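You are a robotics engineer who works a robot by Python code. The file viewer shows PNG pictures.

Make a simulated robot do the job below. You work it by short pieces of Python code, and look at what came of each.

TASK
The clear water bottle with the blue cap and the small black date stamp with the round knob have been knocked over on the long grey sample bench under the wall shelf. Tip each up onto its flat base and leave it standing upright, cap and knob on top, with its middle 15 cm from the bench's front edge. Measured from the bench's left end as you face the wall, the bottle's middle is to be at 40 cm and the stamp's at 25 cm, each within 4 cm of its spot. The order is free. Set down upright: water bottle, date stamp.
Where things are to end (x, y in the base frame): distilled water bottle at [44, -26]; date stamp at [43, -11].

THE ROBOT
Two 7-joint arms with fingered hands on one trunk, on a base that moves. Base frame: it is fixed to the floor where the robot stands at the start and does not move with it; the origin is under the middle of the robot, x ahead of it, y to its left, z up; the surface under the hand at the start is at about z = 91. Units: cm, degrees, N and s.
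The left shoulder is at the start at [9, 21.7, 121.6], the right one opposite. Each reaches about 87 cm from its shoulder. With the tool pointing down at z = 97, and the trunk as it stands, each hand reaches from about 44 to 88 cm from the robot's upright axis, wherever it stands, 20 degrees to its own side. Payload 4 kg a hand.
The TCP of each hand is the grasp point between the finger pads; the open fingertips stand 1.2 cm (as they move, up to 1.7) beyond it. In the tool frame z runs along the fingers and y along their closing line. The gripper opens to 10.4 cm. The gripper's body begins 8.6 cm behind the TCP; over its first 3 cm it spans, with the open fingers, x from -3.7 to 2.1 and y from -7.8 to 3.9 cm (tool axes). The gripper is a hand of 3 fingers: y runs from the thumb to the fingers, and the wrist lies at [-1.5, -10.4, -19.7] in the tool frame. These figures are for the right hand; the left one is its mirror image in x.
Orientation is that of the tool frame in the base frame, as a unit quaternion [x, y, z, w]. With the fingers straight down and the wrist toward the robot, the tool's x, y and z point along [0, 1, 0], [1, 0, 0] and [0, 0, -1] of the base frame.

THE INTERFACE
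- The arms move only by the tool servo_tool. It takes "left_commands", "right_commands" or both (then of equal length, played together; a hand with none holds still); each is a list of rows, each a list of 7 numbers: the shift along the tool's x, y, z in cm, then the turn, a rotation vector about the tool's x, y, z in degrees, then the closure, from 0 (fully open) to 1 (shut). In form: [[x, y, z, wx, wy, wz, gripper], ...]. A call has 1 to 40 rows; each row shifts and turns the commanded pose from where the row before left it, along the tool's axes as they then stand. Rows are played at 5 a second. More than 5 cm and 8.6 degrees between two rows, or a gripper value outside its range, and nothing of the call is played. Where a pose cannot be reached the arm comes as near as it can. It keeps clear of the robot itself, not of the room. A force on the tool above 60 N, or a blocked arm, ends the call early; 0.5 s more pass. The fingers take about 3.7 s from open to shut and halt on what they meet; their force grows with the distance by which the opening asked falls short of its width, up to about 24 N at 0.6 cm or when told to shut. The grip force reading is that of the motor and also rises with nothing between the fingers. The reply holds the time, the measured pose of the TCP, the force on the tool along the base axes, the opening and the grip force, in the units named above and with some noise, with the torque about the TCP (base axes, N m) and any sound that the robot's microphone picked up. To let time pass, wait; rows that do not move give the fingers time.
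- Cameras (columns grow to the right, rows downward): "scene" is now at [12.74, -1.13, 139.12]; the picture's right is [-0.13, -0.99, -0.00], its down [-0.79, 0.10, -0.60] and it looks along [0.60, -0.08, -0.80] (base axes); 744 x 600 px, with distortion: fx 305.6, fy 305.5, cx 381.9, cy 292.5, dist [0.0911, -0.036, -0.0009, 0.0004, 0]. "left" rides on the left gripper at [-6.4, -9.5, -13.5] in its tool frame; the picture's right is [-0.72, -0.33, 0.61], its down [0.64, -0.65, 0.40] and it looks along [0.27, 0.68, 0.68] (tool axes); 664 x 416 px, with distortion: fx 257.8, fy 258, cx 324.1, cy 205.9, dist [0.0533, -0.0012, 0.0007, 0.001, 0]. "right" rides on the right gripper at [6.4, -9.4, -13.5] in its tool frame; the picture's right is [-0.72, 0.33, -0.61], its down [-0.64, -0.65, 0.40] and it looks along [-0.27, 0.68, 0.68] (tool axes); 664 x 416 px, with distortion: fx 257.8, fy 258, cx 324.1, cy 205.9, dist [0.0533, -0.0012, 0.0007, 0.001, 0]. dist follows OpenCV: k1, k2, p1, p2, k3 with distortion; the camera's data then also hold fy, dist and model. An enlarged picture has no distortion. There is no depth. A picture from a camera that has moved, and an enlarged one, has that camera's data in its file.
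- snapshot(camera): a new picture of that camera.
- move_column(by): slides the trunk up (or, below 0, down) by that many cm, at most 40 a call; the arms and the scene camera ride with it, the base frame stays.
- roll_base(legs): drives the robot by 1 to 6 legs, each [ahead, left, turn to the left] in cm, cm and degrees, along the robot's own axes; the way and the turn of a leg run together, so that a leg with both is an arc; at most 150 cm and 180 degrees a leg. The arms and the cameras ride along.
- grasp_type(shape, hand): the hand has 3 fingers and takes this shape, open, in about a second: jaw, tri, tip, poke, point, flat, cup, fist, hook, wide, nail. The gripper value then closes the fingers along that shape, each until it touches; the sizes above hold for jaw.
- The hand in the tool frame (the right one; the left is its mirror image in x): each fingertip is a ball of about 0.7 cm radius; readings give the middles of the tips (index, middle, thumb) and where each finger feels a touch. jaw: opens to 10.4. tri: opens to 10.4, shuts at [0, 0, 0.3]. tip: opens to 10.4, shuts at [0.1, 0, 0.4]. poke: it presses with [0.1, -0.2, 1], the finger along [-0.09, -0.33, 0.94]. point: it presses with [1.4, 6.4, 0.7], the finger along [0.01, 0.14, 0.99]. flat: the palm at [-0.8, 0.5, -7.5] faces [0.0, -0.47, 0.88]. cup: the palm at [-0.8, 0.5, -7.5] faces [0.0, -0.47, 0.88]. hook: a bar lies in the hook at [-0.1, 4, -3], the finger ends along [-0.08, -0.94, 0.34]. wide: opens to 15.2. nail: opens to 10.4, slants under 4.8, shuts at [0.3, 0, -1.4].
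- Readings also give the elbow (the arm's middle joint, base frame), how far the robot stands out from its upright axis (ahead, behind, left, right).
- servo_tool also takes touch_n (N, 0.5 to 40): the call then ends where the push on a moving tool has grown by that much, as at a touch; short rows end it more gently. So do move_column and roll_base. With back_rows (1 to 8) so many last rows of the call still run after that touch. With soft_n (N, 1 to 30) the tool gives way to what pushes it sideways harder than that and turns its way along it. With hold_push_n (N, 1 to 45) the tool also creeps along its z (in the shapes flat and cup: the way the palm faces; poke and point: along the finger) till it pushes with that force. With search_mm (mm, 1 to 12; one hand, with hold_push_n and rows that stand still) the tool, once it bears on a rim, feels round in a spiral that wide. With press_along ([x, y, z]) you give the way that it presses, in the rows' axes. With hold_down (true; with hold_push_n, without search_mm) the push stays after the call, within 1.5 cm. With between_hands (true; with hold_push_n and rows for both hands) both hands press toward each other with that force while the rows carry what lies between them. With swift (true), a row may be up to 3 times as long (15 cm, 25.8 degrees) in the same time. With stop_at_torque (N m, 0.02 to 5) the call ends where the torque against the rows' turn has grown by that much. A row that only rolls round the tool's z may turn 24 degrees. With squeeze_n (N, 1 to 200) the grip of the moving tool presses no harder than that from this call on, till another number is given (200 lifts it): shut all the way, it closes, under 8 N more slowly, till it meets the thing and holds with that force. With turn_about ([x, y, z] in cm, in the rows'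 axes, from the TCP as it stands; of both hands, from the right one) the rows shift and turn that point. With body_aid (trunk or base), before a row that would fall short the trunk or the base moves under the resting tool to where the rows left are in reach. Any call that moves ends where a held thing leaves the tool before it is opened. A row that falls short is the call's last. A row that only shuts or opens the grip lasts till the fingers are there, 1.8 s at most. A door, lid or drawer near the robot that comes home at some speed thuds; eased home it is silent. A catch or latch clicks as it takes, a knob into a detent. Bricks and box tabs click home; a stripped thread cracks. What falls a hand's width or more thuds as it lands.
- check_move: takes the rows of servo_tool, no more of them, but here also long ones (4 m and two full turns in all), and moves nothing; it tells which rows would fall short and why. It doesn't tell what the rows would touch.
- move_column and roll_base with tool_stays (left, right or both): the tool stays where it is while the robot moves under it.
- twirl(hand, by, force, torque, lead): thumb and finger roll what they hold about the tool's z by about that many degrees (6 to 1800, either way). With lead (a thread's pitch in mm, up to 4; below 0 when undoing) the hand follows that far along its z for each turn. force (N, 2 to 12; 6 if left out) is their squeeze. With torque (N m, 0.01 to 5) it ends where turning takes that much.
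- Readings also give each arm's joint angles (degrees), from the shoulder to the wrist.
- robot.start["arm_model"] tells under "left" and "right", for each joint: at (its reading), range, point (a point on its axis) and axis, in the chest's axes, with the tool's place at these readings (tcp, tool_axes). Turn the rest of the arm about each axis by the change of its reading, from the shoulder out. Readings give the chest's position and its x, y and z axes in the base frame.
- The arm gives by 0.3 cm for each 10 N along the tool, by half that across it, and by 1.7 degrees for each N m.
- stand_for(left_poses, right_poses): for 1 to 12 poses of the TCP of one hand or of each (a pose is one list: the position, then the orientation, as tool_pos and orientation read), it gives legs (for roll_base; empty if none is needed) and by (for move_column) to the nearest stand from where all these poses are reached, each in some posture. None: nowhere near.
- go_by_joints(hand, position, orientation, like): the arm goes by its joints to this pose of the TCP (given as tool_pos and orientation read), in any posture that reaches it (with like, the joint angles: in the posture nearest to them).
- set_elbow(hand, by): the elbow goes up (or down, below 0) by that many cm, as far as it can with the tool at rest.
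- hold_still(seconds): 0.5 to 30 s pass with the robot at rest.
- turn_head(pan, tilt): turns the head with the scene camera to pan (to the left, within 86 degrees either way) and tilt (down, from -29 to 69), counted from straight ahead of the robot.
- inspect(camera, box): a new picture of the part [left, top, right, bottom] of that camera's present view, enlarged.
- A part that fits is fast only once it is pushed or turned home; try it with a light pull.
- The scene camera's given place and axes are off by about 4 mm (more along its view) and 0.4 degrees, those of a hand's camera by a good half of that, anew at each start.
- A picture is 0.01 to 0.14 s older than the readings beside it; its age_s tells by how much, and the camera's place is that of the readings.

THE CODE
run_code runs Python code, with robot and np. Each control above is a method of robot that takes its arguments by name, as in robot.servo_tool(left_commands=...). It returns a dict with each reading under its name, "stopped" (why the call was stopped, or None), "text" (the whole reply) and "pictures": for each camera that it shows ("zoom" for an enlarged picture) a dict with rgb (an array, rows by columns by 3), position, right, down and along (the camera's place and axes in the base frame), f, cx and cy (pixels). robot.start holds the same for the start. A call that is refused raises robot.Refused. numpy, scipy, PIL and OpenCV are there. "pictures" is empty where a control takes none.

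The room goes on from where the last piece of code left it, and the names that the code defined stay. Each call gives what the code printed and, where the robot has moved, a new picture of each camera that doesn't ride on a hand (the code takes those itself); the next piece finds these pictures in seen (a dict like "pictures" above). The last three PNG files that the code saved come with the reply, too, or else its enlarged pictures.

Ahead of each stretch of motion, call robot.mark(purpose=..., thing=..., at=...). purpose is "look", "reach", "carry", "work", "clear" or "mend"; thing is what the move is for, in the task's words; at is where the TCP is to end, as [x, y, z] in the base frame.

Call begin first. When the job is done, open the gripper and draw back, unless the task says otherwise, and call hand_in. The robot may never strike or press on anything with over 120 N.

Request:
begin()

```text
The code runs in /workdir/runs/start0.
clock: 0.0
left_tool_pos: [44.09, 2.72, 128.36]
left_orientation: [0.707, 0.707, 0.0, -0.001]
left_ft_force: [-0.2, -0.1, 0.1]
left_torque: [-0.02, 0.0, 0.01]
left_finger_gap: 10.36
left_grasp_force: 0.1
left_shape: jaw
left_fingertips: [[-0.62, 5.79, 0.29], [1.01, 5.93, 0.4], [0.06, -5.87, 0.15]]
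left_joint angles: [108.4, 51.9, -50.5, 113.3, 89.3, -108.5, 83.9]
left_elbow: [34.6, 34.45, 136.7]
right_tool_pos: [40.05, -33.94, 126.47]
right_orientation: [0.707, 0.707, 0.0, 0.0]
right_ft_force: [-0.9, 0.4, 0.0]
right_torque: [0.0, 0.02, 0.02]
right_finger_gap: 10.37
right_grasp_force: 0.0
right_shape: jaw
right_fingertips: [[0.64, 5.74, 0.27], [-1.13, 5.89, 0.42], [-0.01, -5.89, 0.18]]
right_joint angles: [28.8, 96.8, 23.4, 120.4, -79.8, 100.4, -139.4]
right_elbow: [12.28, -53.45, 125.92]
trunk travel left (down, up): [-60.5, 33.5]
robot x, y, heading: [-0.1, -0.11, -0.1]
stands out: [51.8, 30.6, 41.0, 60.5]
chest position: [0.33, -0.07, 118.85]
chest axes: [[1.0, 0.0, -0.002], [0.0, 1.0, 0.0013], [0.002, -0.0013, 1.0]]
head pan, tilt: [-7.3, 52.7]
at 0 s; pictures: scene
```

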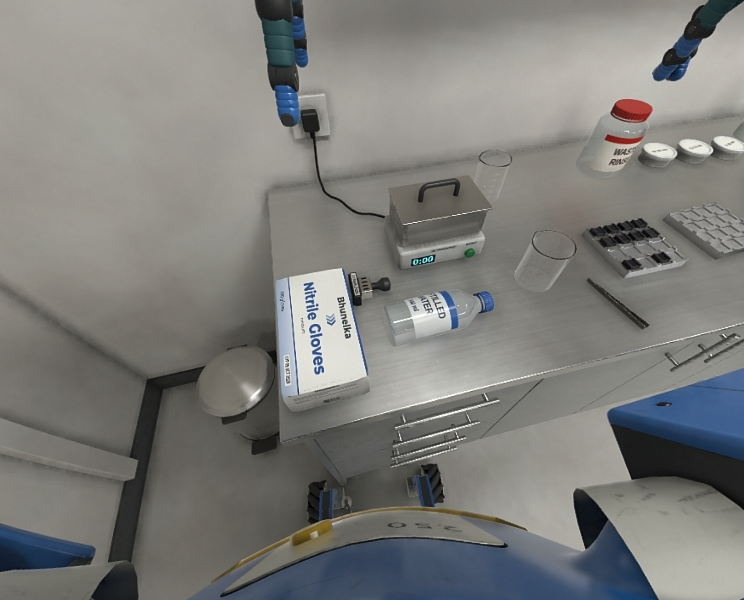

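```python
from PIL import Image
import json
print(robot.start.keys())
print(robot.start['arm_model'])
s0=robot.start['pictures']['scene']
print({k:v for k,v in s0.items() if k!='rgb'})
z1=robot.inspect(camera='scene',box=[330,240,520,370])['pictures']['zoom']
print({k:v for k,v in z1.items() if k!='rgb'}, z1['rgb'].shape)
Image.fromarray(z1['rgb']).save('z1.png')
l0=robot.snapshot(camera='left')['pictures']['left']
r0=robot.snapshot(camera='right')['pictures']['right']
Image.fromarray(l0['rgb']).save('l0.png');Image.fromarray(r0['rgb']).save('r0.png')
print({k:v for k,v in l0.items() if k!='rgb'})
print({k:v for k,v in r0.items() if k!='rgb'})
```

```text
dict_keys(['stopped', 'text', 'clock', 'left_tool_pos', 'left_orientation', 'left_ft_force', 'left_torque', 'left_finger_gap', 'left_grasp_force', 'left_shape', 'left_fingertips', 'left_joint angles', 'left_elbow', 'right_tool_pos', 'right_orientation', 'right_ft_force', 'right_torque', 'right_finger_gap', 'right_grasp_force', 'right_shape', 'right_fingertips', 'right_joint angles', 'right_elbow', 'trunk travel left (down, up)', 'robot x, y, heading', 'stands out', 'chest position', 'chest axes', 'head pan, tilt', 'pictures', 'arm_model'])
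{'left': {'at': [108.44, 51.93, -50.51, 113.32, 89.25, -108.48, 83.91], 'range': [[-66.0, 170.0], [-23.0, 147.0], [-147.0, 147.0], [2.0, 144.0], [-164.0, 164.0], [-115.0, 115.0], [-172.0, 172.0]], 'point': [[6.76, 15.65, 0.08], [8.72, 21.85, 2.68], [16.2, 26.35, 6.69], [34.28, 34.36, 17.61], [35.55, 25.02, 22.61], [33.14, 4.51, 29.47], [36.46, 4.51, 25.09]], 'axis': [[0.0006, -0.9557, -0.2943], [-0.3181, -0.2792, 0.906], [-0.7787, -0.4682, -0.4177], [0.5894, -0.3178, -0.7427], [0.1109, 0.9425, -0.3153], [-0.7924, -0.1076, -0.6004], [-0.604, 0.0014, 0.797]], 'slides': [False, False, False, False, False, False, False], 'tcp': [43.64, 2.97, 9.78], 'tool_axes': [[-0.0004, 1.0, -0.002], [1.0, 0.0004, 0.0028], [0.0028, -0.002, -1.0]]}, 'right': {'at': [28.84, 96.79, 23.4, 120.44, -79.79, 100.41, -139.39], 'range': [[-66.0, 170.0], [-23.0, 147.0], [-147.0, 147.0], [2.0, 144.0], [-164.0, 164.0], [-115.0, 115.0], [-172.0, 172.0]], 'point': [[6.76, -15.35, 0.12], [7.76, -22.27, 0.38], [8.59, -31.74, 1.73], [12.38, -53.33, 7.21], [18.51, -49.07, 14.83], [29.07, -35.11, 27.76], [32.39, -35.11, 23.37]], 'axis': [[-0.0006, -0.955, 0.2968], [-0.8751, -0.1431, -0.4624], [0.0868, -0.9862, 0.1411], [-0.7845, 0.0196, 0.6198], [0.4854, 0.6415, 0.5941], [-0.5189, 0.7582, -0.3948], [0.6044, -0.0012, -0.7967]], 'slides': [False, False, False, False, False, False, False], 'tcp': [39.58, -33.63, 8.06], 'tool_axes': [[-0.0004, 1.0, -0.0018], [1.0, 0.0004, 0.0032], [0.0032, -0.0018, -1.0]]}}
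{'position': array([ 12.74,  -1.13, 139.12]), 'right': array([-0.1262, -0.992 , -0.001 ]), 'down': array([-0.7903,  0.1012, -0.6043]), 'along': array([ 0.5995, -0.0755, -0.7968]), 'f': 305.6, 'cx': 381.9, 'cy': 292.5, 'fy': 305.5, 'dist': array([ 0.0911, -0.036 , -0.0009,  0.0004,  0.    ]), 'model': 'radial', 'age_s': 0.033}
{'position': array([ 12.74,  -1.13, 139.12]), 'right': array([-0.1262, -0.992 , -0.001 ]), 'down': array([-0.7903,  0.1012, -0.6043]), 'along': array([ 0.5995, -0.0755, -0.7968]), 'f': 1212.4, 'cx': 205.1, 'cy': 252.3, 'age_s': 0.033} (603, 744, 3)
{'position': array([ 34.67,  -3.87, 141.98]), 'right': array([-0.3272, -0.719 , -0.6132]), 'down': array([-0.6532,  0.641 , -0.403 ]), 'along': array([ 0.6829,  0.2686, -0.6794]), 'f': 257.8, 'cx': 324.1, 'cy': 205.9, 'fy': 258.0, 'dist': array([ 0.0533, -0.0012,  0.0007,  0.001 ,  0.    ]), 'model': 'radial', 'age_s': 0.039}
{'position': array([ 30.55, -27.35, 140.26]), 'right': array([ 0.3281, -0.7191,  0.6126]), 'down': array([-0.6517, -0.6418, -0.4043]), 'along': array([ 0.6839, -0.2665, -0.6792]), 'f': 257.8, 'cx': 324.1, 'cy': 205.9, 'fy': 258.0, 'dist': array([ 0.0533, -0.0012,  0.0007,  0.001 ,  0.    ]), 'model': 'radial', 'age_s': 0.031}
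at 0 s; pictures: z1.png, l0.png, r0.png
```

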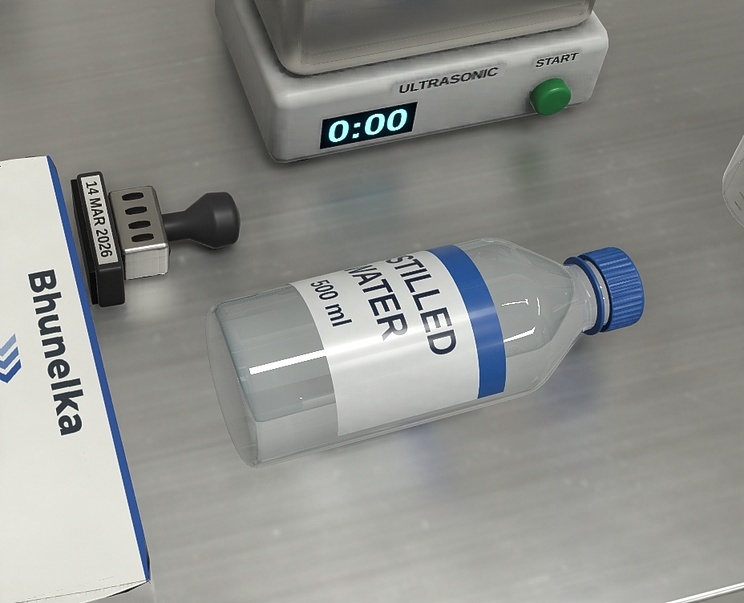

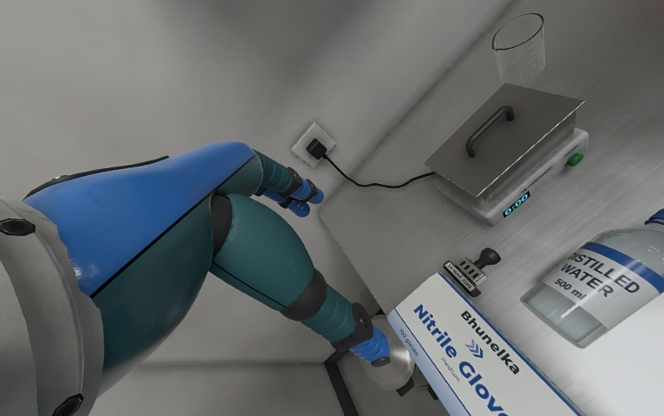

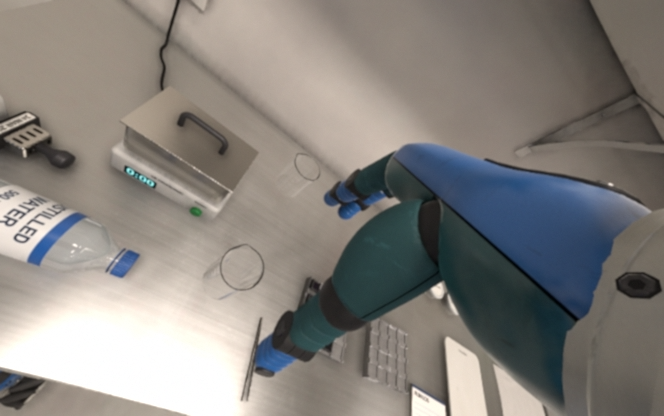

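```python
import cv2
def ray(p,u,v):
    K=np.array([[p['f'],0,p['cx']],[0,p.get('fy',p['f']),p['cy']],[0,0,1]])
    d=np.array(p.get('dist',np.zeros(5)),float)
    n=cv2.undistortPoints(np.array([[[u,v]]],float),K,d)[0,0]
    r=n[0]*np.array(p['right'])+n[1]*np.array(p['down'])+np.array(p['along'])
    return np.array(p['position'],float), r/np.linalg.norm(r)
def onz(p,u,v,z):
    o,r=ray(p,u,v); return o+r*(z-o[2])/r[2]
def tri(*obs):
    A=np.zeros((3,3));b=np.zeros(3);rs=[]
    for p,u,v in obs:
        o,r=ray(p,u,v);M=np.eye(3)-np.outer(r,r);A+=M;b+=M@o;rs.append((o,M))
    x=np.linalg.solve(A,b)
    return x.round(2),[round(float(np.linalg.norm(M@(x-o))),2) for o,M in rs]
def proj(p,X):
    X=np.atleast_2d(np.array(X,float))-np.array(p['position'])
    R=np.array([p['right'],p['down'],p['along']])
    K=np.array([[p['f'],0,p['cx']],[0,p.get('fy',p['f']),p['cy']],[0,0,1]])
    d=np.array(p.get('dist',np.zeros(5)),float)
    return cv2.projectPoints(X@R.T,np.zeros(3),np.zeros(3),K,d)[0][:,0]
def zoom(cam,box,name):
    z=robot.inspect(camera=cam,box=box)['pictures']['zoom']
    Image.fromarray(z['rgb']).save(name); return z
zs=zoom('scene',[335,255,405,315],'a.png')
zl=zoom('left',[425,230,525,310],'b.png')
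zr=zoom('right',[0,100,100,180],'c.png')
print(zs['rgb'].shape,zl['rgb'].shape,zr['rgb'].shape)
```

```text
(603, 744, 3) (415, 664, 3) (415, 664, 3)
at 0 s; pictures: a.png, b.png, c.png
```

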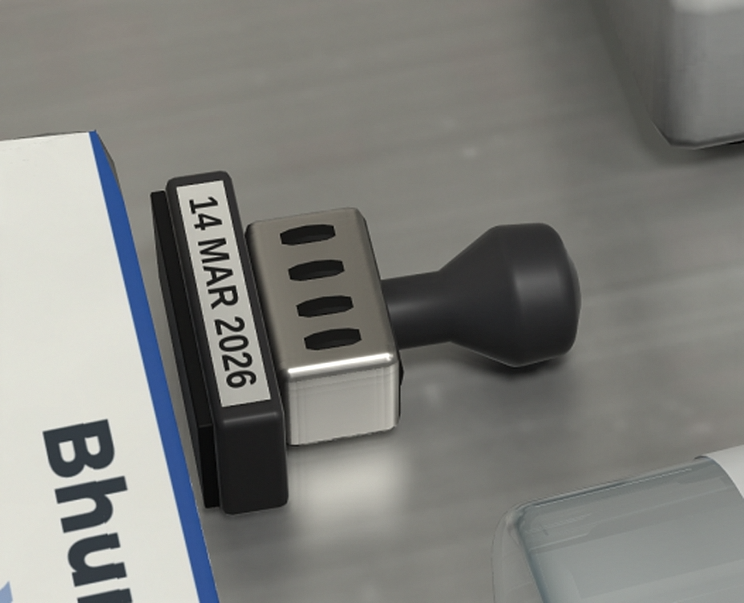

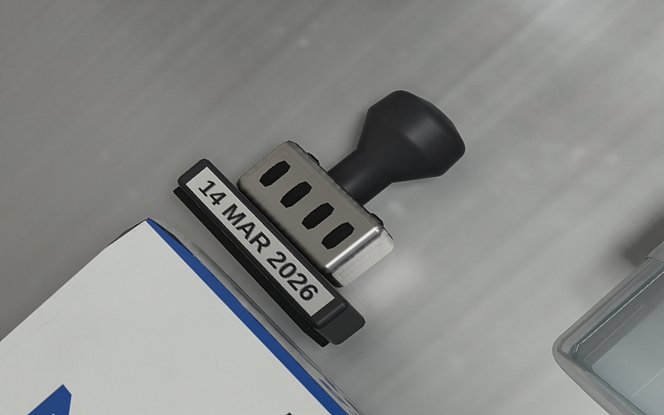

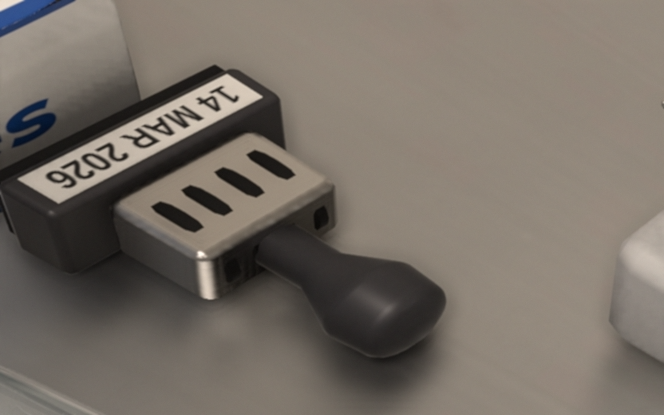

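```python
pts={
'lab far-bottom':[(178,186),(186,184),(226,73)],
'lab far-top':[(223,181),(205,167),(263,97)],
'lab near-top':[(270,399),(334,297),(57,204)],
'lab near-bot':[(222,406),(311,316),(18,179)],
'slot1':[(308,235),(274,174),(271,164)],
'slot4':[(332,338),(337,235),(177,216)],
'knobc':[(530,295),(422,132),(393,308)],
}
for k,v in pts.items():
    print(k,tri((zs,*v[0]),(zl,*v[1]),(zr,*v[2])), tri((zl,*v[1]),(zr,*v[2])))
print('box corner',tri((zs,93,131),(zl,148,219)))
bs=zoom('scene',[375,270,505,360],'a.png')
bl=zoom('left',[504,200,664,360],'b.png')
br=zoom('right',[0,170,160,290],'c.png')
```

```text
lab far-bottom (array([ 5.146e+01, -4.000e-02,  9.495e+01]), [0.19, 0.4, 0.25]) (array([51.29, -0.25, 95.62]), [0.28, 0.28])
lab far-top (array([51.62, -0.87, 94.8 ]), [0.19, 0.39, 0.25]) (array([51.46, -1.04, 95.4 ]), [0.28, 0.28])
lab near-top (array([46.31, -1.36, 94.78]), [0.17, 0.43, 0.29]) (array([46.2 , -1.55, 95.41]), [0.32, 0.32])
lab near-bot (array([46.23, -0.49, 94.81]), [0.17, 0.4, 0.26]) (array([46.13, -0.69, 95.44]), [0.29, 0.29])
slot1 (array([50.34, -2.37, 94.48]), [0.19, 0.38, 0.24]) (array([50.2 , -2.54, 95.11]), [0.27, 0.27])
slot4 (array([47.81, -2.6 , 94.48]), [0.18, 0.41, 0.26]) (array([47.69, -2.78, 95.11]), [0.29, 0.29])
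knobc (array([49.43, -6.54, 93.19]), [0.24, 0.34, 0.2]) (array([49.26, -6.7 , 94.02]), [0.17, 0.17])
box corner (array([50.82,  1.3 , 97.12]), [0.1, 0.1])
at 0 s; pictures: a.png, b.png, c.png
```

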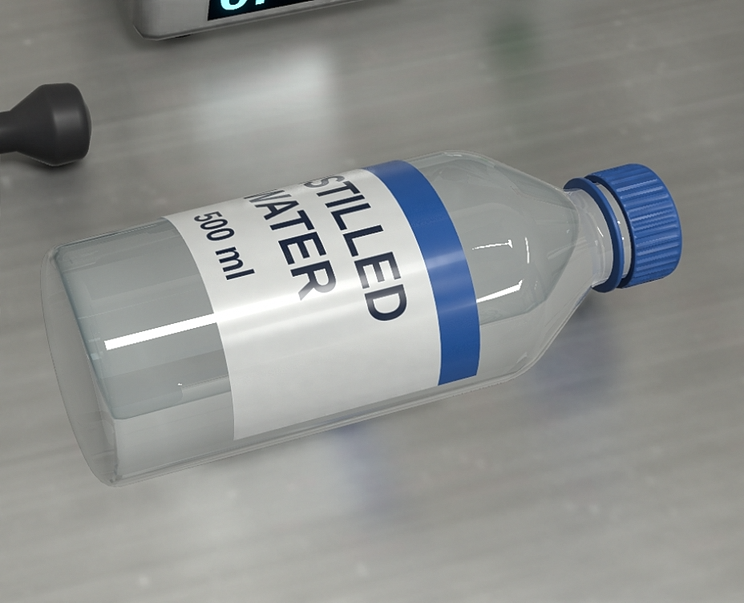

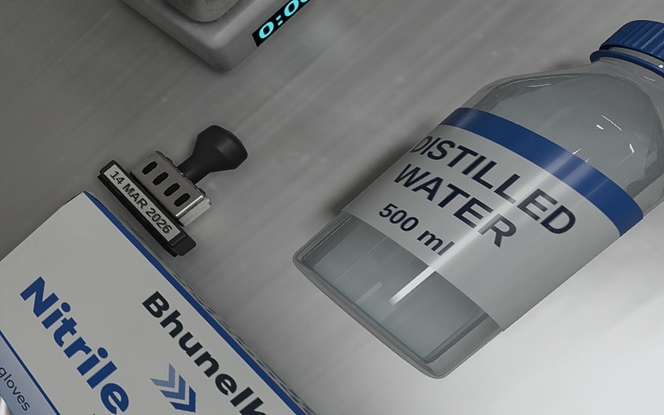

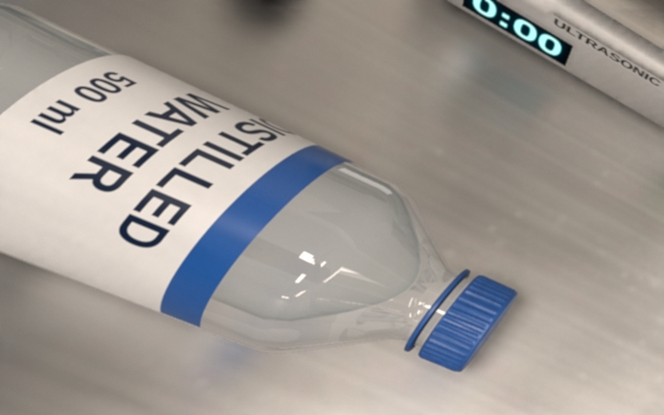

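```python
print('D',tri((bs,386,303),(bl,561,221),(br,143,232)))
print('R',tri((bs,318,283),(bl,501,233),(br,95,180)))
print('5',tri((bs,206,217),(bl,386,211),(br,120,78)))
print('cap',tri((bs,640,225),(br,468,323)))
for z in (91,91.5):
  print('z',z)
  for n,(u,v) in dict(fl=(280,443),f2=(540,373),f3=(743,322),bl=(268,188),b2=(560,146),ultra_fl=(400,270),ultra_fr=(484,252),beakerbase=(534,276),tw0=(588,280),tw1=(648,326),boxfl=(291,412),boxfr=(368,393)).items():
    print(n,onz(s0,u,v,z).round(1))
print('beaker rim',tri((s0,554,245),(r0,242,267)))
print('ultra btn',tri((s0,470,253),(r0,196,211),(l0,575,159)))
print('lid fl',tri((s0,403,223),(l0,475,197),(r0,121,121)))
print('lid fr',tri((s0,492,208),(l0,586,100),(r0,231,193)))
print('handle',tri((s0,440,183),(l0,490,122),(r0,204,124)))
print('bench back-left',tri((s0,268,189),(l0,320,212)))
# bottle silhouette: tangent planes
def plane(p,a,b):
    o,r1=ray(p,*a);_,r2=ray(p,*b);n=np.cross(r1,r2);n/=np.linalg.norm(n);return o,n
pl=[plane(bs,(165,216),(397,160)),plane(bs,(120,487),(520,376)),plane(bl,(342,211),(460,108)),plane(bl,(503,331),(643,218)),plane(br,(108,55),(318,146)),plane(br,(0,252),(200,326))]
from scipy.optimize import least_squares
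def res(q):
    x0,x1,z,r=q
    out=[]
    for o,n in pl:
        for P in (np.array([x0,-6,z]),np.array([x1,-16,z])): out.append(abs((P-o)@n)-r)
    return out
q=least_squares(res,[41,41,94.5,3.3]);print(q.x,np.round(q.fun,2))
z=q.x[2]
print(onz(bs,75,365,z),onz(bl,365,322,z),onz(bs,665,222,z),onz(br,488,331,z))
```

```text
D (array([ 38.06, -13.91,  98.13]), [0.16, 0.36, 0.23])
R (array([ 38.57, -11.98,  98.68]), [0.15, 0.39, 0.29])
5 (array([41.5 , -9.48, 98.22]), [0.16, 0.36, 0.24])
cap (array([ 41.09, -22.63,  96.01]), [0.18, 0.18])
z 91
fl [24.3 12.  91. ]
f2 [ 29.5 -28.9  91. ]
f3 [ 34.5 -67.3  91. ]
bl [86.5 19.4 91. ]
b2 [ 95.6 -64.   91. ]
ultra_fl [ 54.3 -10.2  91. ]
ultra_fr [ 57.1 -29.   91. ]
beakerbase [ 49.2 -36.6  91. ]
tw0 [ 46.8 -46.3  91. ]
tw1 [ 35.7 -50.8  91. ]
boxfl [28.3 10.7 91. ]
boxfr [29.6 -1.  91. ]
z 91.5
fl [24.2 11.8 91.5]
f2 [ 29.4 -28.6  91.5]
f3 [ 34.3 -66.6  91.5]
bl [85.7 19.2 91.5]
b2 [ 94.7 -63.4  91.5]
ultra_fl [ 53.9 -10.1  91.5]
ultra_fr [ 56.6 -28.7  91.5]
beakerbase [ 48.8 -36.3  91.5]
tw0 [ 46.5 -45.9  91.5]
tw1 [ 35.5 -50.3  91.5]
boxfl [28.1 10.6 91.5]
boxfr [29.4 -1.  91.5]
beaker rim (array([ 47.6 , -35.04, 101.37]), [0.12, 0.12])
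ultra btn (array([ 54.14, -24.12,  94.67]), [0.27, 0.21, 0.34])
lid fl (array([ 53.7 , -10.  , 103.99]), [0.01, 0.25, 0.25])
lid fr (array([ 55.55, -26.46, 104.03]), [0.13, 0.4, 0.29])
handle (array([ 59.1 , -17.34, 107.97]), [0.44, 0.56, 0.23])
bench back-left (array([84.67, 18.51, 91.7 ]), [0.48, 0.48])
[39.12016441 40.83026728 94.35892316  3.61078494] [ 0.17  0.07 -0.06 -0.05  0.22  0.07 -0.18 -0.06 -0.4  -0.12  0.21  0.12]
[39.23354989 -5.48659768 94.35892316] [38.93083128 -5.64427243 94.35892316] [ 42.00423272 -24.34275097  94.35892316] [ 41.78871461 -23.11675369  94.35892316]
at 0 s; pictures: none, as the robot has not moved
```

```python
from scipy.spatial.transform import Rotation as Rot, Slerp
print('stamp low corner',tri((zs,287,503),(zl,366,322),(zr,75,272)))
def Rz(d): return Rot.from_euler('z',d,degrees=True).as_matrix()
def Rx(d): return Rot.from_euler('x',d,degrees=True).as_matrix()
R0=np.array([[0,1,0],[1,0,0],[0,0,-1]],float).T
def ori(yaw,a): return Rz(yaw)@Rx(a)@R0   # a>0: fingers lean to +y
def rows_from(p,R,poses):
    rows=[]
    for q,S,g in poses:
        rows.append([*map(float,R.T@(np.array(q)-p)),*map(float,Rot.from_matrix(R.T@S).as_rotvec(degrees=True)),float(g)])
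        p,R=np.array(q,float),S
    return rows
def pose(r,h='left'): return np.array(r[h+'_tool_pos'],float),Rot.from_quat(r[h+'_orientation']).as_matrix()
p0,Rs=pose(robot.start)
for a in (10,20,30):
  Rg=ori(9.3,a); g=np.array([40.35,-13.3,94.2])
  plan=[(g-8*Rg[:,2],Rg,0),(g,Rg,0),(g+[0,0,8],ori(9.3,a-20),1),([43,-22,104],ori(9.3,a-90),1),([44,-26,99.2],ori(9.3,a-90),1),([42,-17,104],ori(9.3,a-90),0)]
  print(a,robot.check_move(left_commands=rows_from(p0,Rs,plan))['text'])
AM=robot.start['arm_model']['left']
def fk(q,r=robot.start):
    T=np.eye(4);pts=[]
    for i in range(7):
        ax=np.array(AM['axis'][i]);ax=ax/np.linalg.norm(ax);pt=np.array(AM['point'][i])
        pts.append(T[:3,:3]@pt+T[:3,3])
        M=np.eye(4);M[:3,:3]=Rot.from_rotvec(ax*np.radians(q[i]-AM['at'][i])).as_matrix();M[:3,3]=pt-M[:3,:3]@pt
        T=T@M
    C=np.array(r['chest axes']).T;c=np.array(r['chest position'])
    return C@(T[:3,:3]@np.array(AM['tcp'])+T[:3,3])+c, C@T[:3,:3]@np.array(AM['tool_axes']).T, np.array(pts)@C.T+c
print(fk(AM['at']))
```

```text
stamp low corner (array([46.03, -1.48, 91.93]), [0.2, 0.38, 0.23])
10 every row is in reach
left fingertips at the last pose, as now bent (base frame): [[47.7, -16.5, 104.8], [47.8, -16.2, 103.1], [36.2, -18.2, 104.2]]
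20 every row is in reach
left fingertips at the last pose, as now bent (base frame): [[47.8, -16.5, 104.7], [47.8, -16.0, 103.0], [36.2, -18.1, 104.1]]
30 left hand would fall short: row 1 (row 1: the arm would meet the robot's body; short by 2.5 cm and 2.0 degrees; another posture of the arm reaches the last pose; with body_aid the robot looks for a place from which the rows are in reach)
left fingertips at the last pose, as now bent (base frame): [[47.8, -16.6, 104.6], [47.7, -15.8, 103.1], [36.2, -18.1, 104.1]]
(array([ 43.98956 ,   2.887286, 128.546581]), array([[-4.0400000e-04,  1.0000056e+00,  8.0000000e-04],
       [ 1.0000026e+00,  3.9636000e-04, -7.0000000e-04],
       [-6.9920000e-04,  8.0052000e-04, -1.0000082e+00]]), array([[  7.09016 ,  15.579896, 118.936825],
       [  9.05536 ,  21.776516, 121.540965],
       [ 16.54338 ,  26.271303, 125.541855],
       [ 34.64522 ,  34.267107, 136.436108],
       [ 35.92522 ,  24.920607, 141.421426],
       [ 33.52894 ,   4.401689, 148.259583],
       [ 36.84018 ,   4.407383, 143.872943]]))
at 0 s; pictures: scene
```

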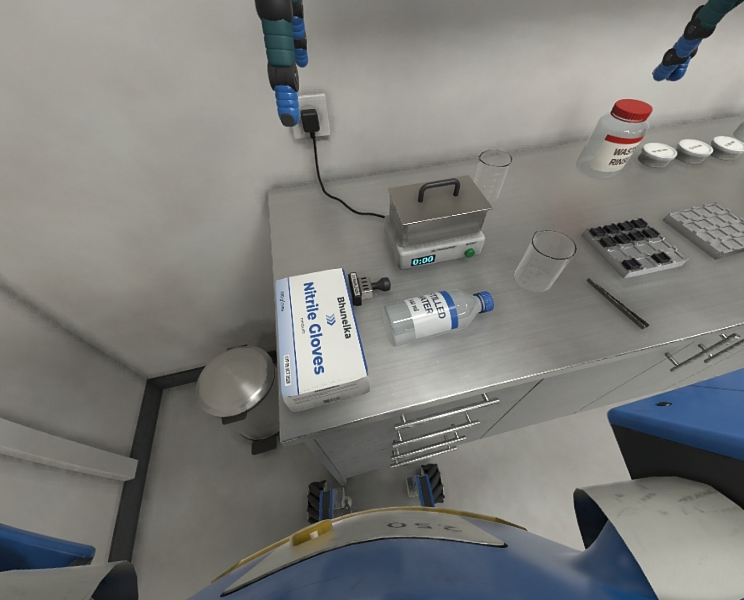

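```python
lo,hi=np.array(AM['range']).T
def ik(p,R,ez,q0):
    def f(q):
        t,S,P=fk(q)
        return np.r_[t-p,Rot.from_matrix(R.T@S).as_rotvec(degrees=True)*0.5,(P[3,2]-ez)*0.2]
    s=least_squares(f,np.clip(q0,lo+1,hi-1),bounds=(lo,hi))
    return s.x,np.linalg.norm(s.fun[:6])
a=20
Rg=ori(9.3,a)
tests={'pre':(g-8*Rg[:,2],Rg),'grasp':(g,Rg),'mid':(np.array([42,-18,104]),ori(9.3,-25)),'place':(np.array([44,-26,99.2]),ori(9.3,a-90)),'sgrasp':(np.array([49,-3,93.2]),ori(5.5,25)),'splace':(np.array([43,-11,94.2]),ori(25,-65))}
q0=np.array(AM['at'])
for k,(p,R) in tests.items():
    for ez in (100,106,112,118,124,130):
        q,e=ik(p,R,ez,q0)
        P=fk(q)[2]
        print(k,ez,q.round(0),round(e,2),'elbow',P[3].round(1),'wrist',P[5].round(1))
    q0=q
```

```text
pre 100 [  99.    0.  -76.   89.   66. -115.  104.] 1.16 elbow [ 38.4   8.7 122.8] wrist [ 31.9 -22.7 120.2]
pre 106 [ 100.    0.  -76.   89.   67. -115.  105.] 0.86 elbow [ 38.3   8.6 123.2] wrist [ 31.7 -22.7 120.3]
pre 112 [ 101.    0.  -77.   89.   68. -115.  105.] 0.57 elbow [ 38.3   8.5 123.6] wrist [ 31.6 -22.8 120.5]
pre 118 [ 101.    0.  -77.   89.   68. -115.  105.] 0.29 elbow [ 38.2   8.4 123.9] wrist [ 31.5 -22.9 120.6]
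pre 124 [ 102.    0.  -77.   89.   69. -115.  106.] 0.01 elbow [ 38.1   8.3 124.2] wrist [ 31.3 -22.9 120.8]
pre 130 [ 113.    2.  -86.   89.   82. -104.  109.] 0.0 elbow [ 36.5   7.4 130. ] wrist [ 31.3 -22.9 120.8]
grasp 100 [  88.    1.  -81.   94.   57. -115.  107.] 0.93 elbow [ 39.1  10.9 116.8] wrist [ 31.3 -20.  112.8]
grasp 106 [  89.    1.  -81.   94.   58. -115.  108.] 0.62 elbow [ 39.1  10.8 117.2] wrist [ 31.2 -20.1 112.9]
grasp 112 [  90.    1.  -82.   94.   59. -115.  108.] 0.31 elbow [ 39.   10.6 117.6] wrist [ 31.  -20.2 113.1]
grasp 118 [  90.    1.  -82.   94.   60. -115.  109.] 0.0 elbow [ 39.   10.5 118. ] wrist [ 30.9 -20.2 113.2]
grasp 124 [ 102.    2.  -90.   94.   72. -104.  114.] 0.0 elbow [ 38.5   9.1 124. ] wrist [ 30.9 -20.2 113.2]
grasp 130 [115.   1. -99.  94.  84. -91. 117.] 0.0 elbow [ 36.1   6.7 130. ] wrist [ 30.9 -20.2 113.2]
mid 100 [  54.   -2.  -50.  116.   11. -115.   93.] 0.2 elbow [ 33.7  14.7 100.9] wrist [ 30.2 -10.  121.1]
mid 106 [  64.    5.  -55.  117.   24. -112.  106.] 0.0 elbow [ 37.4  17.2 106. ] wrist [ 30.1 -10.1 121.2]
mid 112 [  74.   12.  -62.  117.   35. -106.  118.] 0.0 elbow [ 40.   19.1 112. ] wrist [ 30.1 -10.1 121.2]
mid 118 [ 85.  17. -69. 117.  43. -98. 128.] 0.0 elbow [ 41.1  19.9 118. ] wrist [ 30.1 -10.1 121.2]
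mid 124 [ 95.  21. -76. 118.  50. -90. 135.] 0.0 elbow [ 41.1  20.  124. ] wrist [ 30.1 -10.1 121.2]
mid 130 [106.  23. -84. 118.  56. -81. 142.] 0.0 elbow [ 40.   19.2 130. ] wrist [ 30.1 -10.1 121.2]
place 100 [ 52.  13. -74. 111. -12. -64. 146.] 0.0 elbow [ 34.1  22.7 100. ] wrist [ 30.6  -8.9 104.5]
place 106 [ 64.  15. -83. 112. -10. -67. 161.] 0.0 elbow [ 37.9  22.4 106. ] wrist [ 30.6  -8.9 104.5]
place 112 [ 74.  16. -90. 112.  -7. -68. 172.] 0.06 elbow [ 39.8  21.2 111.1] wrist [ 30.6  -8.9 104.6]
place 118 [ 75.  16. -90. 112.  -6. -68. 172.] 0.43 elbow [ 40.   21.1 111.7] wrist [ 30.7  -8.9 105. ]
place 124 [ 77.  16. -90. 112.  -5. -68. 172.] 0.8 elbow [ 40.2  21.  112.3] wrist [ 30.8  -8.9 105.3]
place 130 [ 78.  17. -90. 112.  -4. -68. 172.] 1.17 elbow [ 40.3  20.9 113. ] wrist [ 30.9  -9.  105.7]
sgrasp 100 [  75.   17.  -76.  100.   40. -115.   85.] 0.92 elbow [ 40.3  21.6 112.6] wrist [ 39.7 -10.5 111.3]
sgrasp 106 [  77.   17.  -77.  100.   42. -115.   86.] 0.52 elbow [ 40.4  21.4 113.3] wrist [ 39.5 -10.7 111.5]
sgrasp 112 [  78.   17.  -78.  100.   44. -115.   87.] 0.14 elbow [ 40.6  21.2 114. ] wrist [ 39.3 -10.9 111.7]
sgrasp 118 [  86.   19.  -84.  100.   52. -109.   93.] 0.0 elbow [ 41.1  20.5 118. ] wrist [ 39.3 -10.9 111.7]
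sgrasp 124 [ 97.  19. -95. 100.  63. -99. 100.] 0.0 elbow [ 41.   18.7 124. ] wrist [ 39.3 -10.9 111.7]
sgrasp 130 [ 110.   16. -106.  100.   74.  -87.  105.] 0.0 elbow [ 39.4  15.5 130. ] wrist [ 39.3 -10.9 111.7]
splace 100 [ 46.  30. -83. 129. -21. -82. 155.] 0.0 elbow [ 31.8  32.9 100. ] wrist [ 25.7   1.4 101.2]
splace 106 [ 60.  31. -94. 129. -17. -87. 169.] 0.0 elbow [ 36.4  31.3 106. ] wrist [ 25.7   1.4 101.2]
splace 112 [ 64.  30. -96. 130. -15. -88. 172.] 0.26 elbow [ 37.4  30.7 107.7] wrist [ 25.8   1.4 101.4]
splace 118 [ 65.  31. -96. 130. -14. -88. 172.] 0.59 elbow [ 37.6  30.7 108.2] wrist [ 25.9   1.4 101.7]
splace 124 [ 66.  31. -96. 130. -13. -88. 172.] 0.93 elbow [ 37.8  30.6 108.7] wrist [ 26.1   1.5 102. ]
splace 130 [ 67.  31. -96. 130. -12. -88. 172.] 1.26 elbow [ 38.   30.6 109.2] wrist [ 26.2   1.5 102.3]
at 0 s; pictures: none, as the robot has not moved
```

```python
def ontool(p,u,v,x,pp,R):
    o,r=ray(p,u,v);o=R.T@(o-pp);r=R.T@r
    return (o+r*(x-o[0])/r[0]).round(1)
for uv in [(378,353),(360,330),(312,295),(240,230)]: print('thumb',ontool(l0,*uv,0,p0,Rs))
for uv in [(317,197),(300,187),(268,175)]: print('index',ontool(l0,*uv,-0.7,p0,Rs))
for a in (25,30,35):
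  Rg=ori(9.3,a); g=np.array([40.3,-13.0,94.1])
  plan=[(g+[0,2,9],Rg,0),(g,Rg,0),(g+[1,0,8],ori(9.3,a-20),1),([43,-22,104],ori(9.3,a-90),1),([44,-26,99.2],ori(9.3,a-90),1),([42,-17,104],ori(9.3,a-90),0)]
  print(a,robot.check_move(left_commands=rows_from(p0,Rs,plan))['text'])
  for k,(p,R,_) in enumerate(plan[:2]+plan[4:5]):
    for ez in ((124,130) if k<2 else (106,112,118)):
        q,e=ik(np.array(p),R,ez,np.array([80,10,-80,100,40,-100,120.]))
        P=fk(q)[2]
        print(k,ez,q.round(0),round(e,2),'elbow',P[3].round(1),'wrist',P[5].round(1))
_=zoom('left',[200,130,440,400],'a.png')
_=zoom('scene',[620,0,744,100],'b.png')
```

```text
thumb [ 0.  -6.   0.5]
thumb [-0.  -4.9 -0.3]
thumb [ 0.  -3.4 -3.7]
thumb [ 0.  -0.9 -7.6]
index [-0.7  6.4  0.7]
index [-0.7  6.1 -1.6]
index [-0.7  4.6 -5.2]
25 every row is in reach
left fingertips at the last pose, as now bent (base frame): [[47.8, -16.6, 104.6], [47.8, -16.0, 103.1], [36.2, -18.1, 104.1]]
0 124 [ 106.    7.  -80.   97.   77. -115.  107.] 0.16 elbow [ 38.8  11.1 127.5] wrist [ 31.2 -19.5 121.5]
0 130 [ 111.    8.  -84.   97.   82. -110.  108.] 0.0 elbow [ 38.   10.7 130. ] wrist [ 31.1 -19.6 121.6]
1 124 [ 103.   -1.  -91.   90.   74. -106.  111.] 0.0 elbow [ 37.9   7.7 124. ] wrist [ 31.1 -21.6 112.6]
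1 130 [ 117.   -2. -101.   90.   88.  -92.  113.] 0.0 elbow [ 35.2   5.1 130. ] wrist [ 31.1 -21.6 112.6]
2 106 [ 64.  14. -80. 112.  -4. -69. 153.] 0.0 elbow [ 37.9  21.9 106. ] wrist [ 30.7  -9.4 106.2]
2 112 [ 76.  16. -88. 112.  -1. -70. 167.] 0.0 elbow [ 40.1  20.8 112. ] wrist [ 30.7  -9.4 106.2]
2 118 [ 81.  16. -92. 112.   1. -70. 172.] 0.22 elbow [ 40.7  19.9 114.9] wrist [ 30.8  -9.4 106.4]
30 every row is in reach
left fingertips at the last pose, as now bent (base frame): [[47.8, -16.6, 104.6], [47.8, -15.9, 103.1], [36.2, -18.1, 104.1]]
0 124 [ 109.    5.  -83.   93.   80. -115.  104.] 0.19 elbow [ 37.9   9.4 128.5] wrist [ 31.5 -21.1 120.8]
0 130 [ 112.    5.  -86.   93.   83. -112.  105.] 0.0 elbow [ 37.4   9.1 130. ] wrist [ 31.4 -21.1 120.9]
1 124 [ 105.   -4.  -92.   86.   77. -108.  107.] 0.0 elbow [ 37.    6.1 124. ] wrist [ 31.4 -23.1 111.9]
1 130 [ 119.   -6. -103.   85.   92.  -93.  108.] 0.0 elbow [ 34.    3.3 130. ] wrist [ 31.4 -23.1 111.9]
2 106 [ 64.  13. -77. 112.   1. -72. 146.] 0.0 elbow [ 37.8  21.2 106. ] wrist [ 30.8 -10.1 107.8]
2 112 [ 76.  15. -85. 112.   5. -71. 159.] 0.0 elbow [ 40.1  20.4 112. ] wrist [ 30.8 -10.1 107.8]
2 118 [ 87.  15. -93. 112.   8. -70. 172.] 0.0 elbow [ 41.   18.6 118. ] wrist [ 30.8 -10.1 107.7]
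35 every row is in reach
left fingertips at the last pose, as now bent (base frame): [[47.8, -16.6, 104.5], [47.7, -15.8, 103.1], [36.2, -18.1, 104.1]]
0 124 [ 112.    2.  -86.   89.   83. -115.  101.] 0.22 elbow [ 36.9   7.7 129.3] wrist [ 31.7 -22.6 120. ]
0 130 [ 113.    2.  -87.   89.   85. -114.  101.] 0.0 elbow [ 36.6   7.5 130. ] wrist [ 31.6 -22.6 120.1]
1 124 [ 106.   -7.  -94.   81.   79. -109.  103.] 0.0 elbow [ 36.    4.5 124. ] wrist [ 31.6 -24.6 111.1]
1 130 [ 122.  -10. -106.   81.   97.  -94.  103.] 0.0 elbow [ 32.4   1.4 130. ] wrist [ 31.6 -24.6 111.1]
2 106 [ 65.  12. -75. 111.   6. -76. 140.] 0.0 elbow [ 37.8  20.3 106. ] wrist [ 30.9 -10.9 109.3]
2 112 [ 76.  14. -82. 111.  11. -74. 152.] 0.0 elbow [ 40.   19.8 112. ] wrist [ 30.9 -10.9 109.3]
2 118 [ 87.  15. -90. 111.  14. -71. 165.] 0.0 elbow [ 41.   18.4 118. ] wrist [ 30.9 -10.9 109.3]
at 0 s; pictures: scene, a.png, b.png
```

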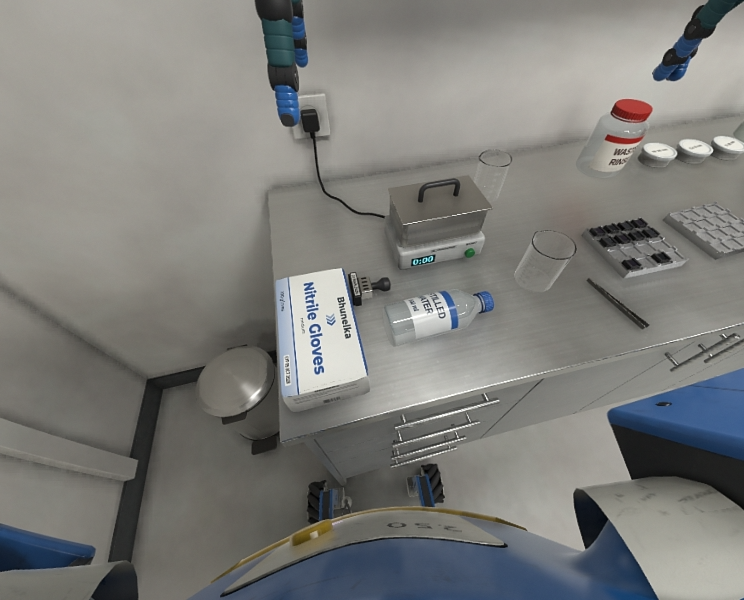

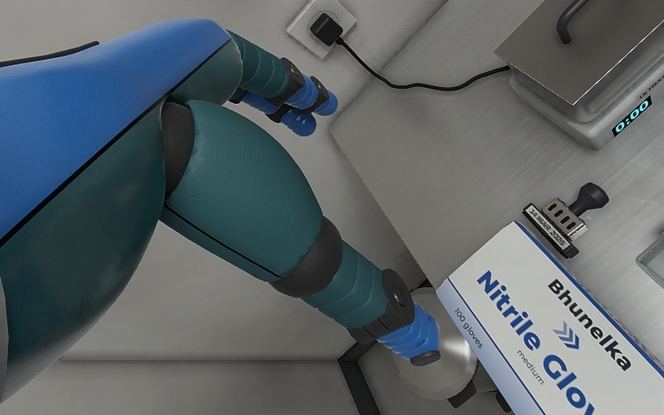

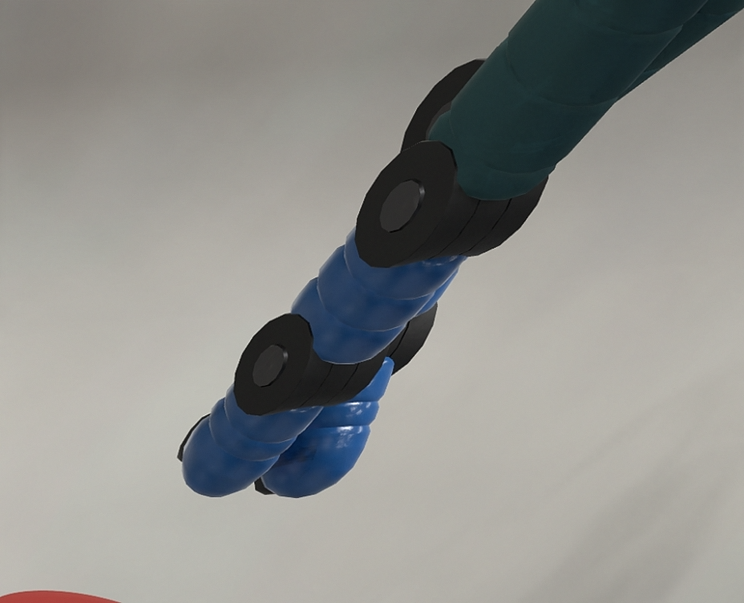

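```python
from scipy.interpolate import CubicSpline, PchipInterpolator
cur={'p':p0.copy(),'R':Rs.copy(),'g':0.0}
def ease(t): return 0.5-0.5*np.cos(np.pi*t)
def path(wps,n,ts=None,g=None):
    P=np.array([cur['p']]+[w[0] for w in wps],float); Rl=[cur['R']]+[w[1] for w in wps]
    rv=np.array([Rot.from_matrix(S@cur['R'].T).as_rotvec(degrees=True) for S in Rl])
    if ts is None:
        d=np.hypot(np.linalg.norm(np.diff(P,axis=0),axis=1),0.3*np.linalg.norm(np.diff(rv,axis=0),axis=1)); ts=np.r_[0,np.cumsum(d)]/d.sum()
    f=PchipInterpolator(ts,np.c_[P,rv]); out=[]
    for i in range(1,n+1):
        v=f(ease(i/n)); out.append((v[:3],Rot.from_rotvec(v[3:],degrees=True).as_matrix()@cur['R'],cur['g'] if g is None else g))
    return out
def show(r):
    print('\n'.join(l for l in r['text'].split('\n') if not l.startswith('right_')))
def play(poses,**kw):
    global last
    rows=rows_from(cur['p'],cur['R'],poses)
    last=robot.servo_tool(left_commands=rows,**kw)
    if last['stopped']: cur['p'],cur['R']=pose(last)
    else: cur['p'],cur['R']=np.array(poses[-1][0],float),poses[-1][1]
    cur['g']=poses[-1][2]
    show(last); pm,Rm=pose(last)
    print('err',(pm-poses[-1][0]).round(2),Rot.from_matrix(Rm@poses[-1][1].T).as_rotvec(degrees=True).round(1),'stopped',last['stopped'])
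    return last
def chk(poses):
    rows=np.array(rows_from(cur['p'],cur['R'],poses))
    print('max step',np.linalg.norm(rows[:,:3],axis=1).max().round(2),np.linalg.norm(rows[:,3:6],axis=1).max().round(2))
    t=robot.check_move(left_commands=rows.tolist())['text'];print(t);return t.startswith('every')
A=27
Rg=ori(9.3,A); g=np.array([40.3,-13.0,94.1])
ps=path([(g+[0,0,8],Rg)],15)
if chk(ps):
    robot.mark(purpose='reach',thing='water bottle',at=g.tolist())
    r=play(ps)
    l1=robot.snapshot(camera='left')['pictures']['left'];Image.fromarray(l1['rgb']).resize((1328,832),Image.LANCZOS).save('a.png')
```

```text
max step 3.22 2.97
every row is in reach
left fingertips at the last pose, as now bent (base frame): [[46.1, -12.4, 101.8], [45.9, -10.9, 102.4], [34.4, -13.9, 102.1]]
clock: 4.3
left_tool_pos: [40.25, -13.04, 102.54]
left_orientation: [0.629, 0.741, 0.153, -0.177]
left_ft_force: [0.4, 0.3, 0.2]
left_torque: [0.06, 0.02, 0.01]
left_finger_gap: 10.36
left_grasp_force: 0.1
left_shape: jaw
left_fingertips: [[-0.62, 5.79, 0.29], [1.01, 5.93, 0.4], [0.06, -5.87, 0.15]]
left_joint angles: [120.3, 4.0, -91.6, 91.9, 90.3, -101.7, 107.0]
left_elbow: [34.69, 7.33, 133.47]
left joints allow a turn about the tool's z of: [180.0, 0.0]
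trunk travel left (down, up): [-60.5, 33.5]
robot x, y, heading: [-0.1, -0.11, -0.1]
stands out: [48.0, 30.7, 31.4, 60.6]
chest position: [0.18, -0.26, 118.88]
chest axes: [[1.0, 0.0, -0.002], [0.0, 1.0, 0.0025], [0.002, -0.0025, 1.0]]
head pan, tilt: [-7.3, 52.7]
err [-0.05 -0.04  0.44] [ 0.1 -0.2 -0. ] stopped None
at 4 s; pictures: scene, a.png
```

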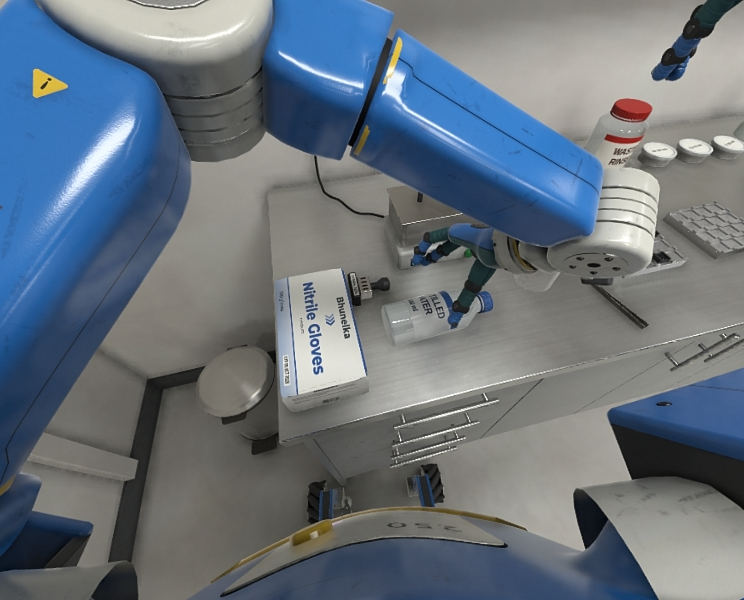

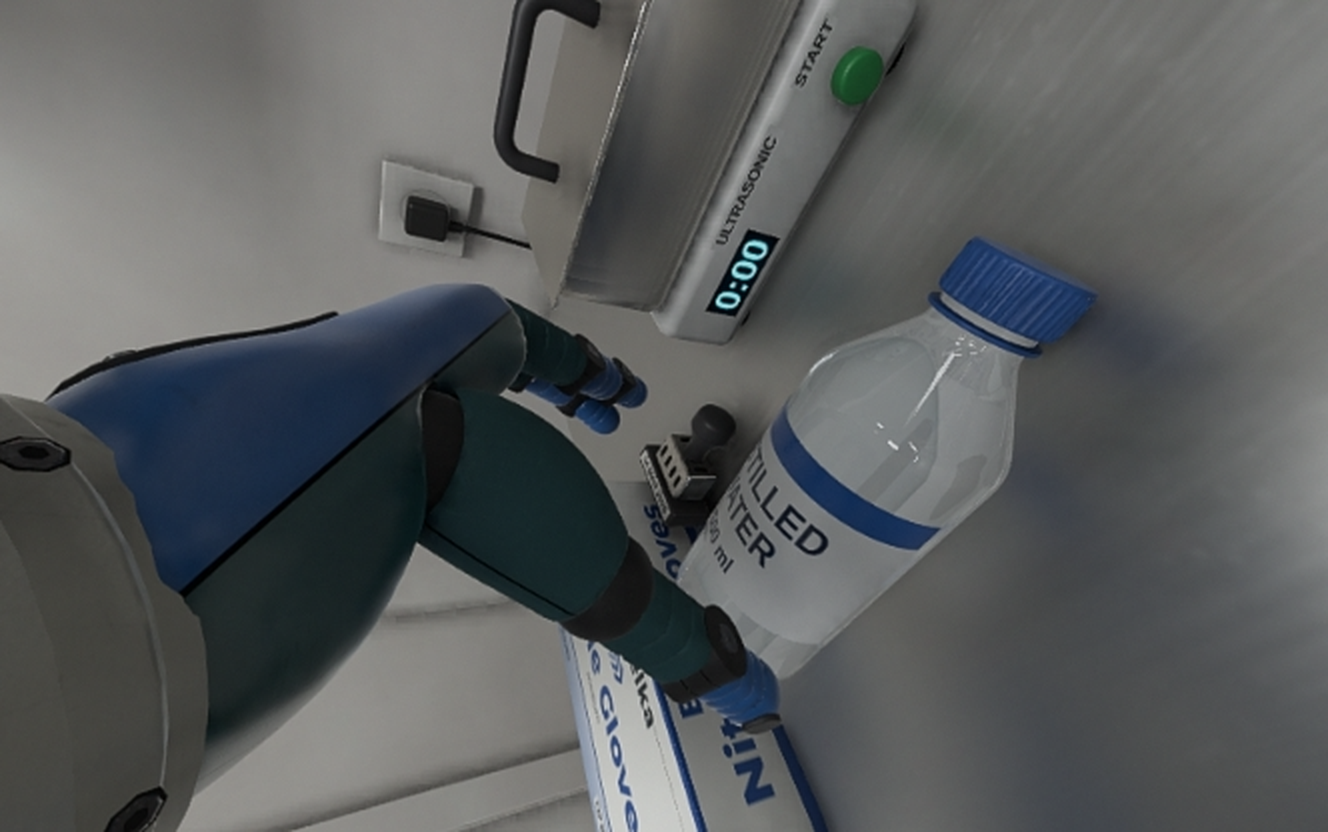

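```python
bs1=zoom('scene',[375,270,505,360],'a.png')
bl1=zoom('left',[330,100,570,350],'b.png')
zl1=zoom('left',[305,190,385,275],'c.png')
br1=robot.inspect(camera='right',box=[0,170,160,290])['pictures']['zoom']
print(bs1['position'],bl1['position'],br1['position'])
```

```text
[ 12.74  -1.3  139.1 ] [ 32.75 -26.43 111.49] [ 30.55 -27.37 140.25]
at 4 s; pictures: a.png, b.png, c.png
```

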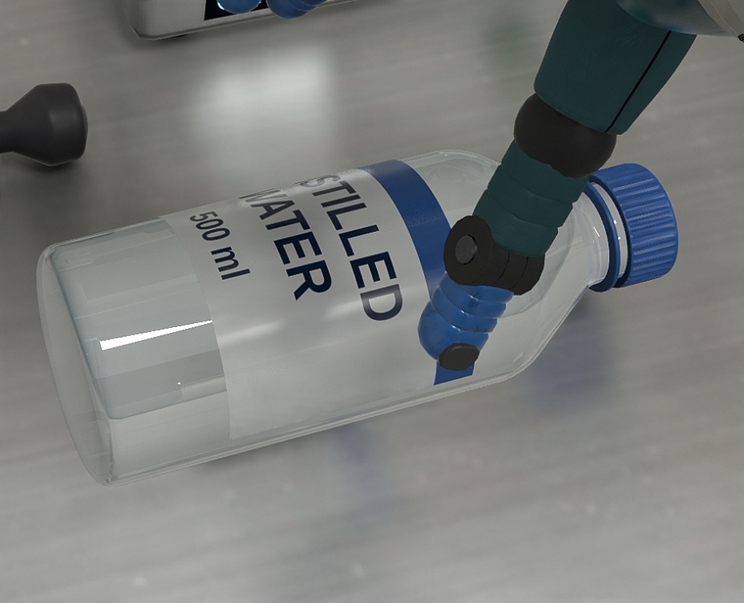

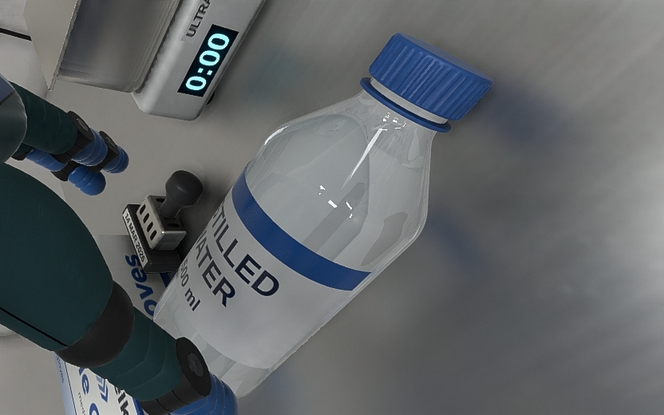

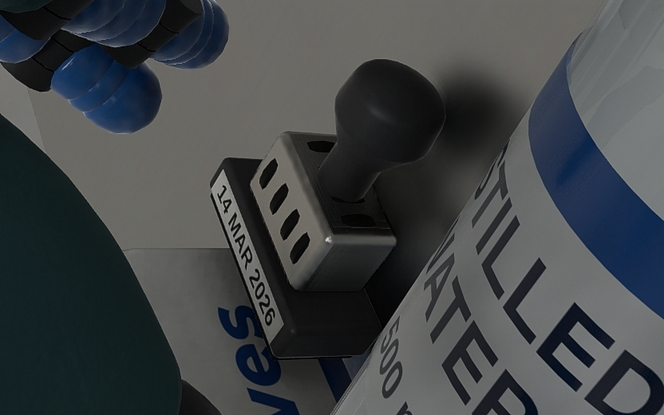

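```python
pl=pl[:6]+[plane(bl1,(160,301),(247,165)),plane(bl1,(272,371),(372,272))]*3
q=least_squares(res,[41,41,94.5,3.3]);print(q.x,np.round(q.fun,2))
z=q.x[2]
print('cap ring',tri((bl1,406,103),(br,437,311),(bs,592,236)))
print('D',tri((bs,386,303),(bl,561,221),(br,143,232),(bl1,265,284)))
for k,uv in {'slot1':(269,174),'slot4':(299,247),'lab near-top':(283,324),'lab far-top':(222,169),'knobc':(390,113)}.items():
    v=pts[k];print(k,tri((zs,*v[0]),(zl,*v[1]),(zr,*v[2]),(zl1,*uv)),tri((zl,*v[1]),(zl1,*uv)))
print('body near top corner',tri((zs,392,358),(zl,382,227),(zr,203,256),(zl1,328,239)))
print('body near low corner',tri((zs,398,428),(zl,393,248),(zr,213,298),(zl1,396,241)))
print('base near low',tri((zs,287,503),(zl,366,322),(zr,75,272)))
print('button',tri((s0,470,253),(r0,196,211),(l0,575,159),(l1,430,38)))
print('ultra foot',tri((l1,372,161),(bs,178,37)))
```

```text
[39.04997486 40.81582523 94.80137637  3.5052817 ] [ 0.09 -0.05  0.17  0.23  0.32  0.11 -0.14  0.04 -0.38 -0.14  0.33  0.29
 -0.02  0.04 -0.13 -0.18 -0.02  0.04 -0.13 -0.18 -0.02  0.04 -0.13 -0.18]
cap ring (array([ 41.39, -21.61,  95.05]), [0.36, 0.35, 0.05])
D (array([ 38.24, -14.  ,  97.7 ]), [0.09, 0.25, 0.48, 0.28])
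slot1 (array([50.71, -2.34, 93.82]), [0.05, 0.28, 0.55, 0.3]) (array([50.94, -2.52, 93.64]), [0.04, 0.04])
slot4 (array([48.15, -2.58, 93.83]), [0.05, 0.29, 0.57, 0.32]) (array([48.37, -2.78, 93.68]), [0.03, 0.03])
lab near-top (array([46.62, -1.32, 94.17]), [0.05, 0.32, 0.57, 0.3]) (array([46.84, -1.51, 94.04]), [0.04, 0.04])
lab far-top (array([51.98, -0.82, 94.19]), [0.07, 0.28, 0.54, 0.29]) (array([52.23, -0.98, 94.02]), [0.04, 0.04])
knobc (array([49.69, -6.56, 92.67]), [0.11, 0.29, 0.44, 0.23]) (array([49.81, -6.79, 92.6 ]), [0.07, 0.07])
body near top corner (array([47.68, -3.69, 93.7 ]), [0.09, 0.33, 0.55, 0.3])
body near low corner (array([47.65, -3.65, 91.54]), [0.11, 0.2, 0.51, 0.31])
base near low (array([46.03, -1.48, 91.93]), [0.2, 0.38, 0.23])
button (array([ 54.41, -24.34,  94.13]), [0.11, 0.46, 0.32, 0.28])
ultra foot (array([ 54.41, -11.41,  91.07]), [0.08, 0.08])
at 4 s; pictures: none, as the robot has not moved
```

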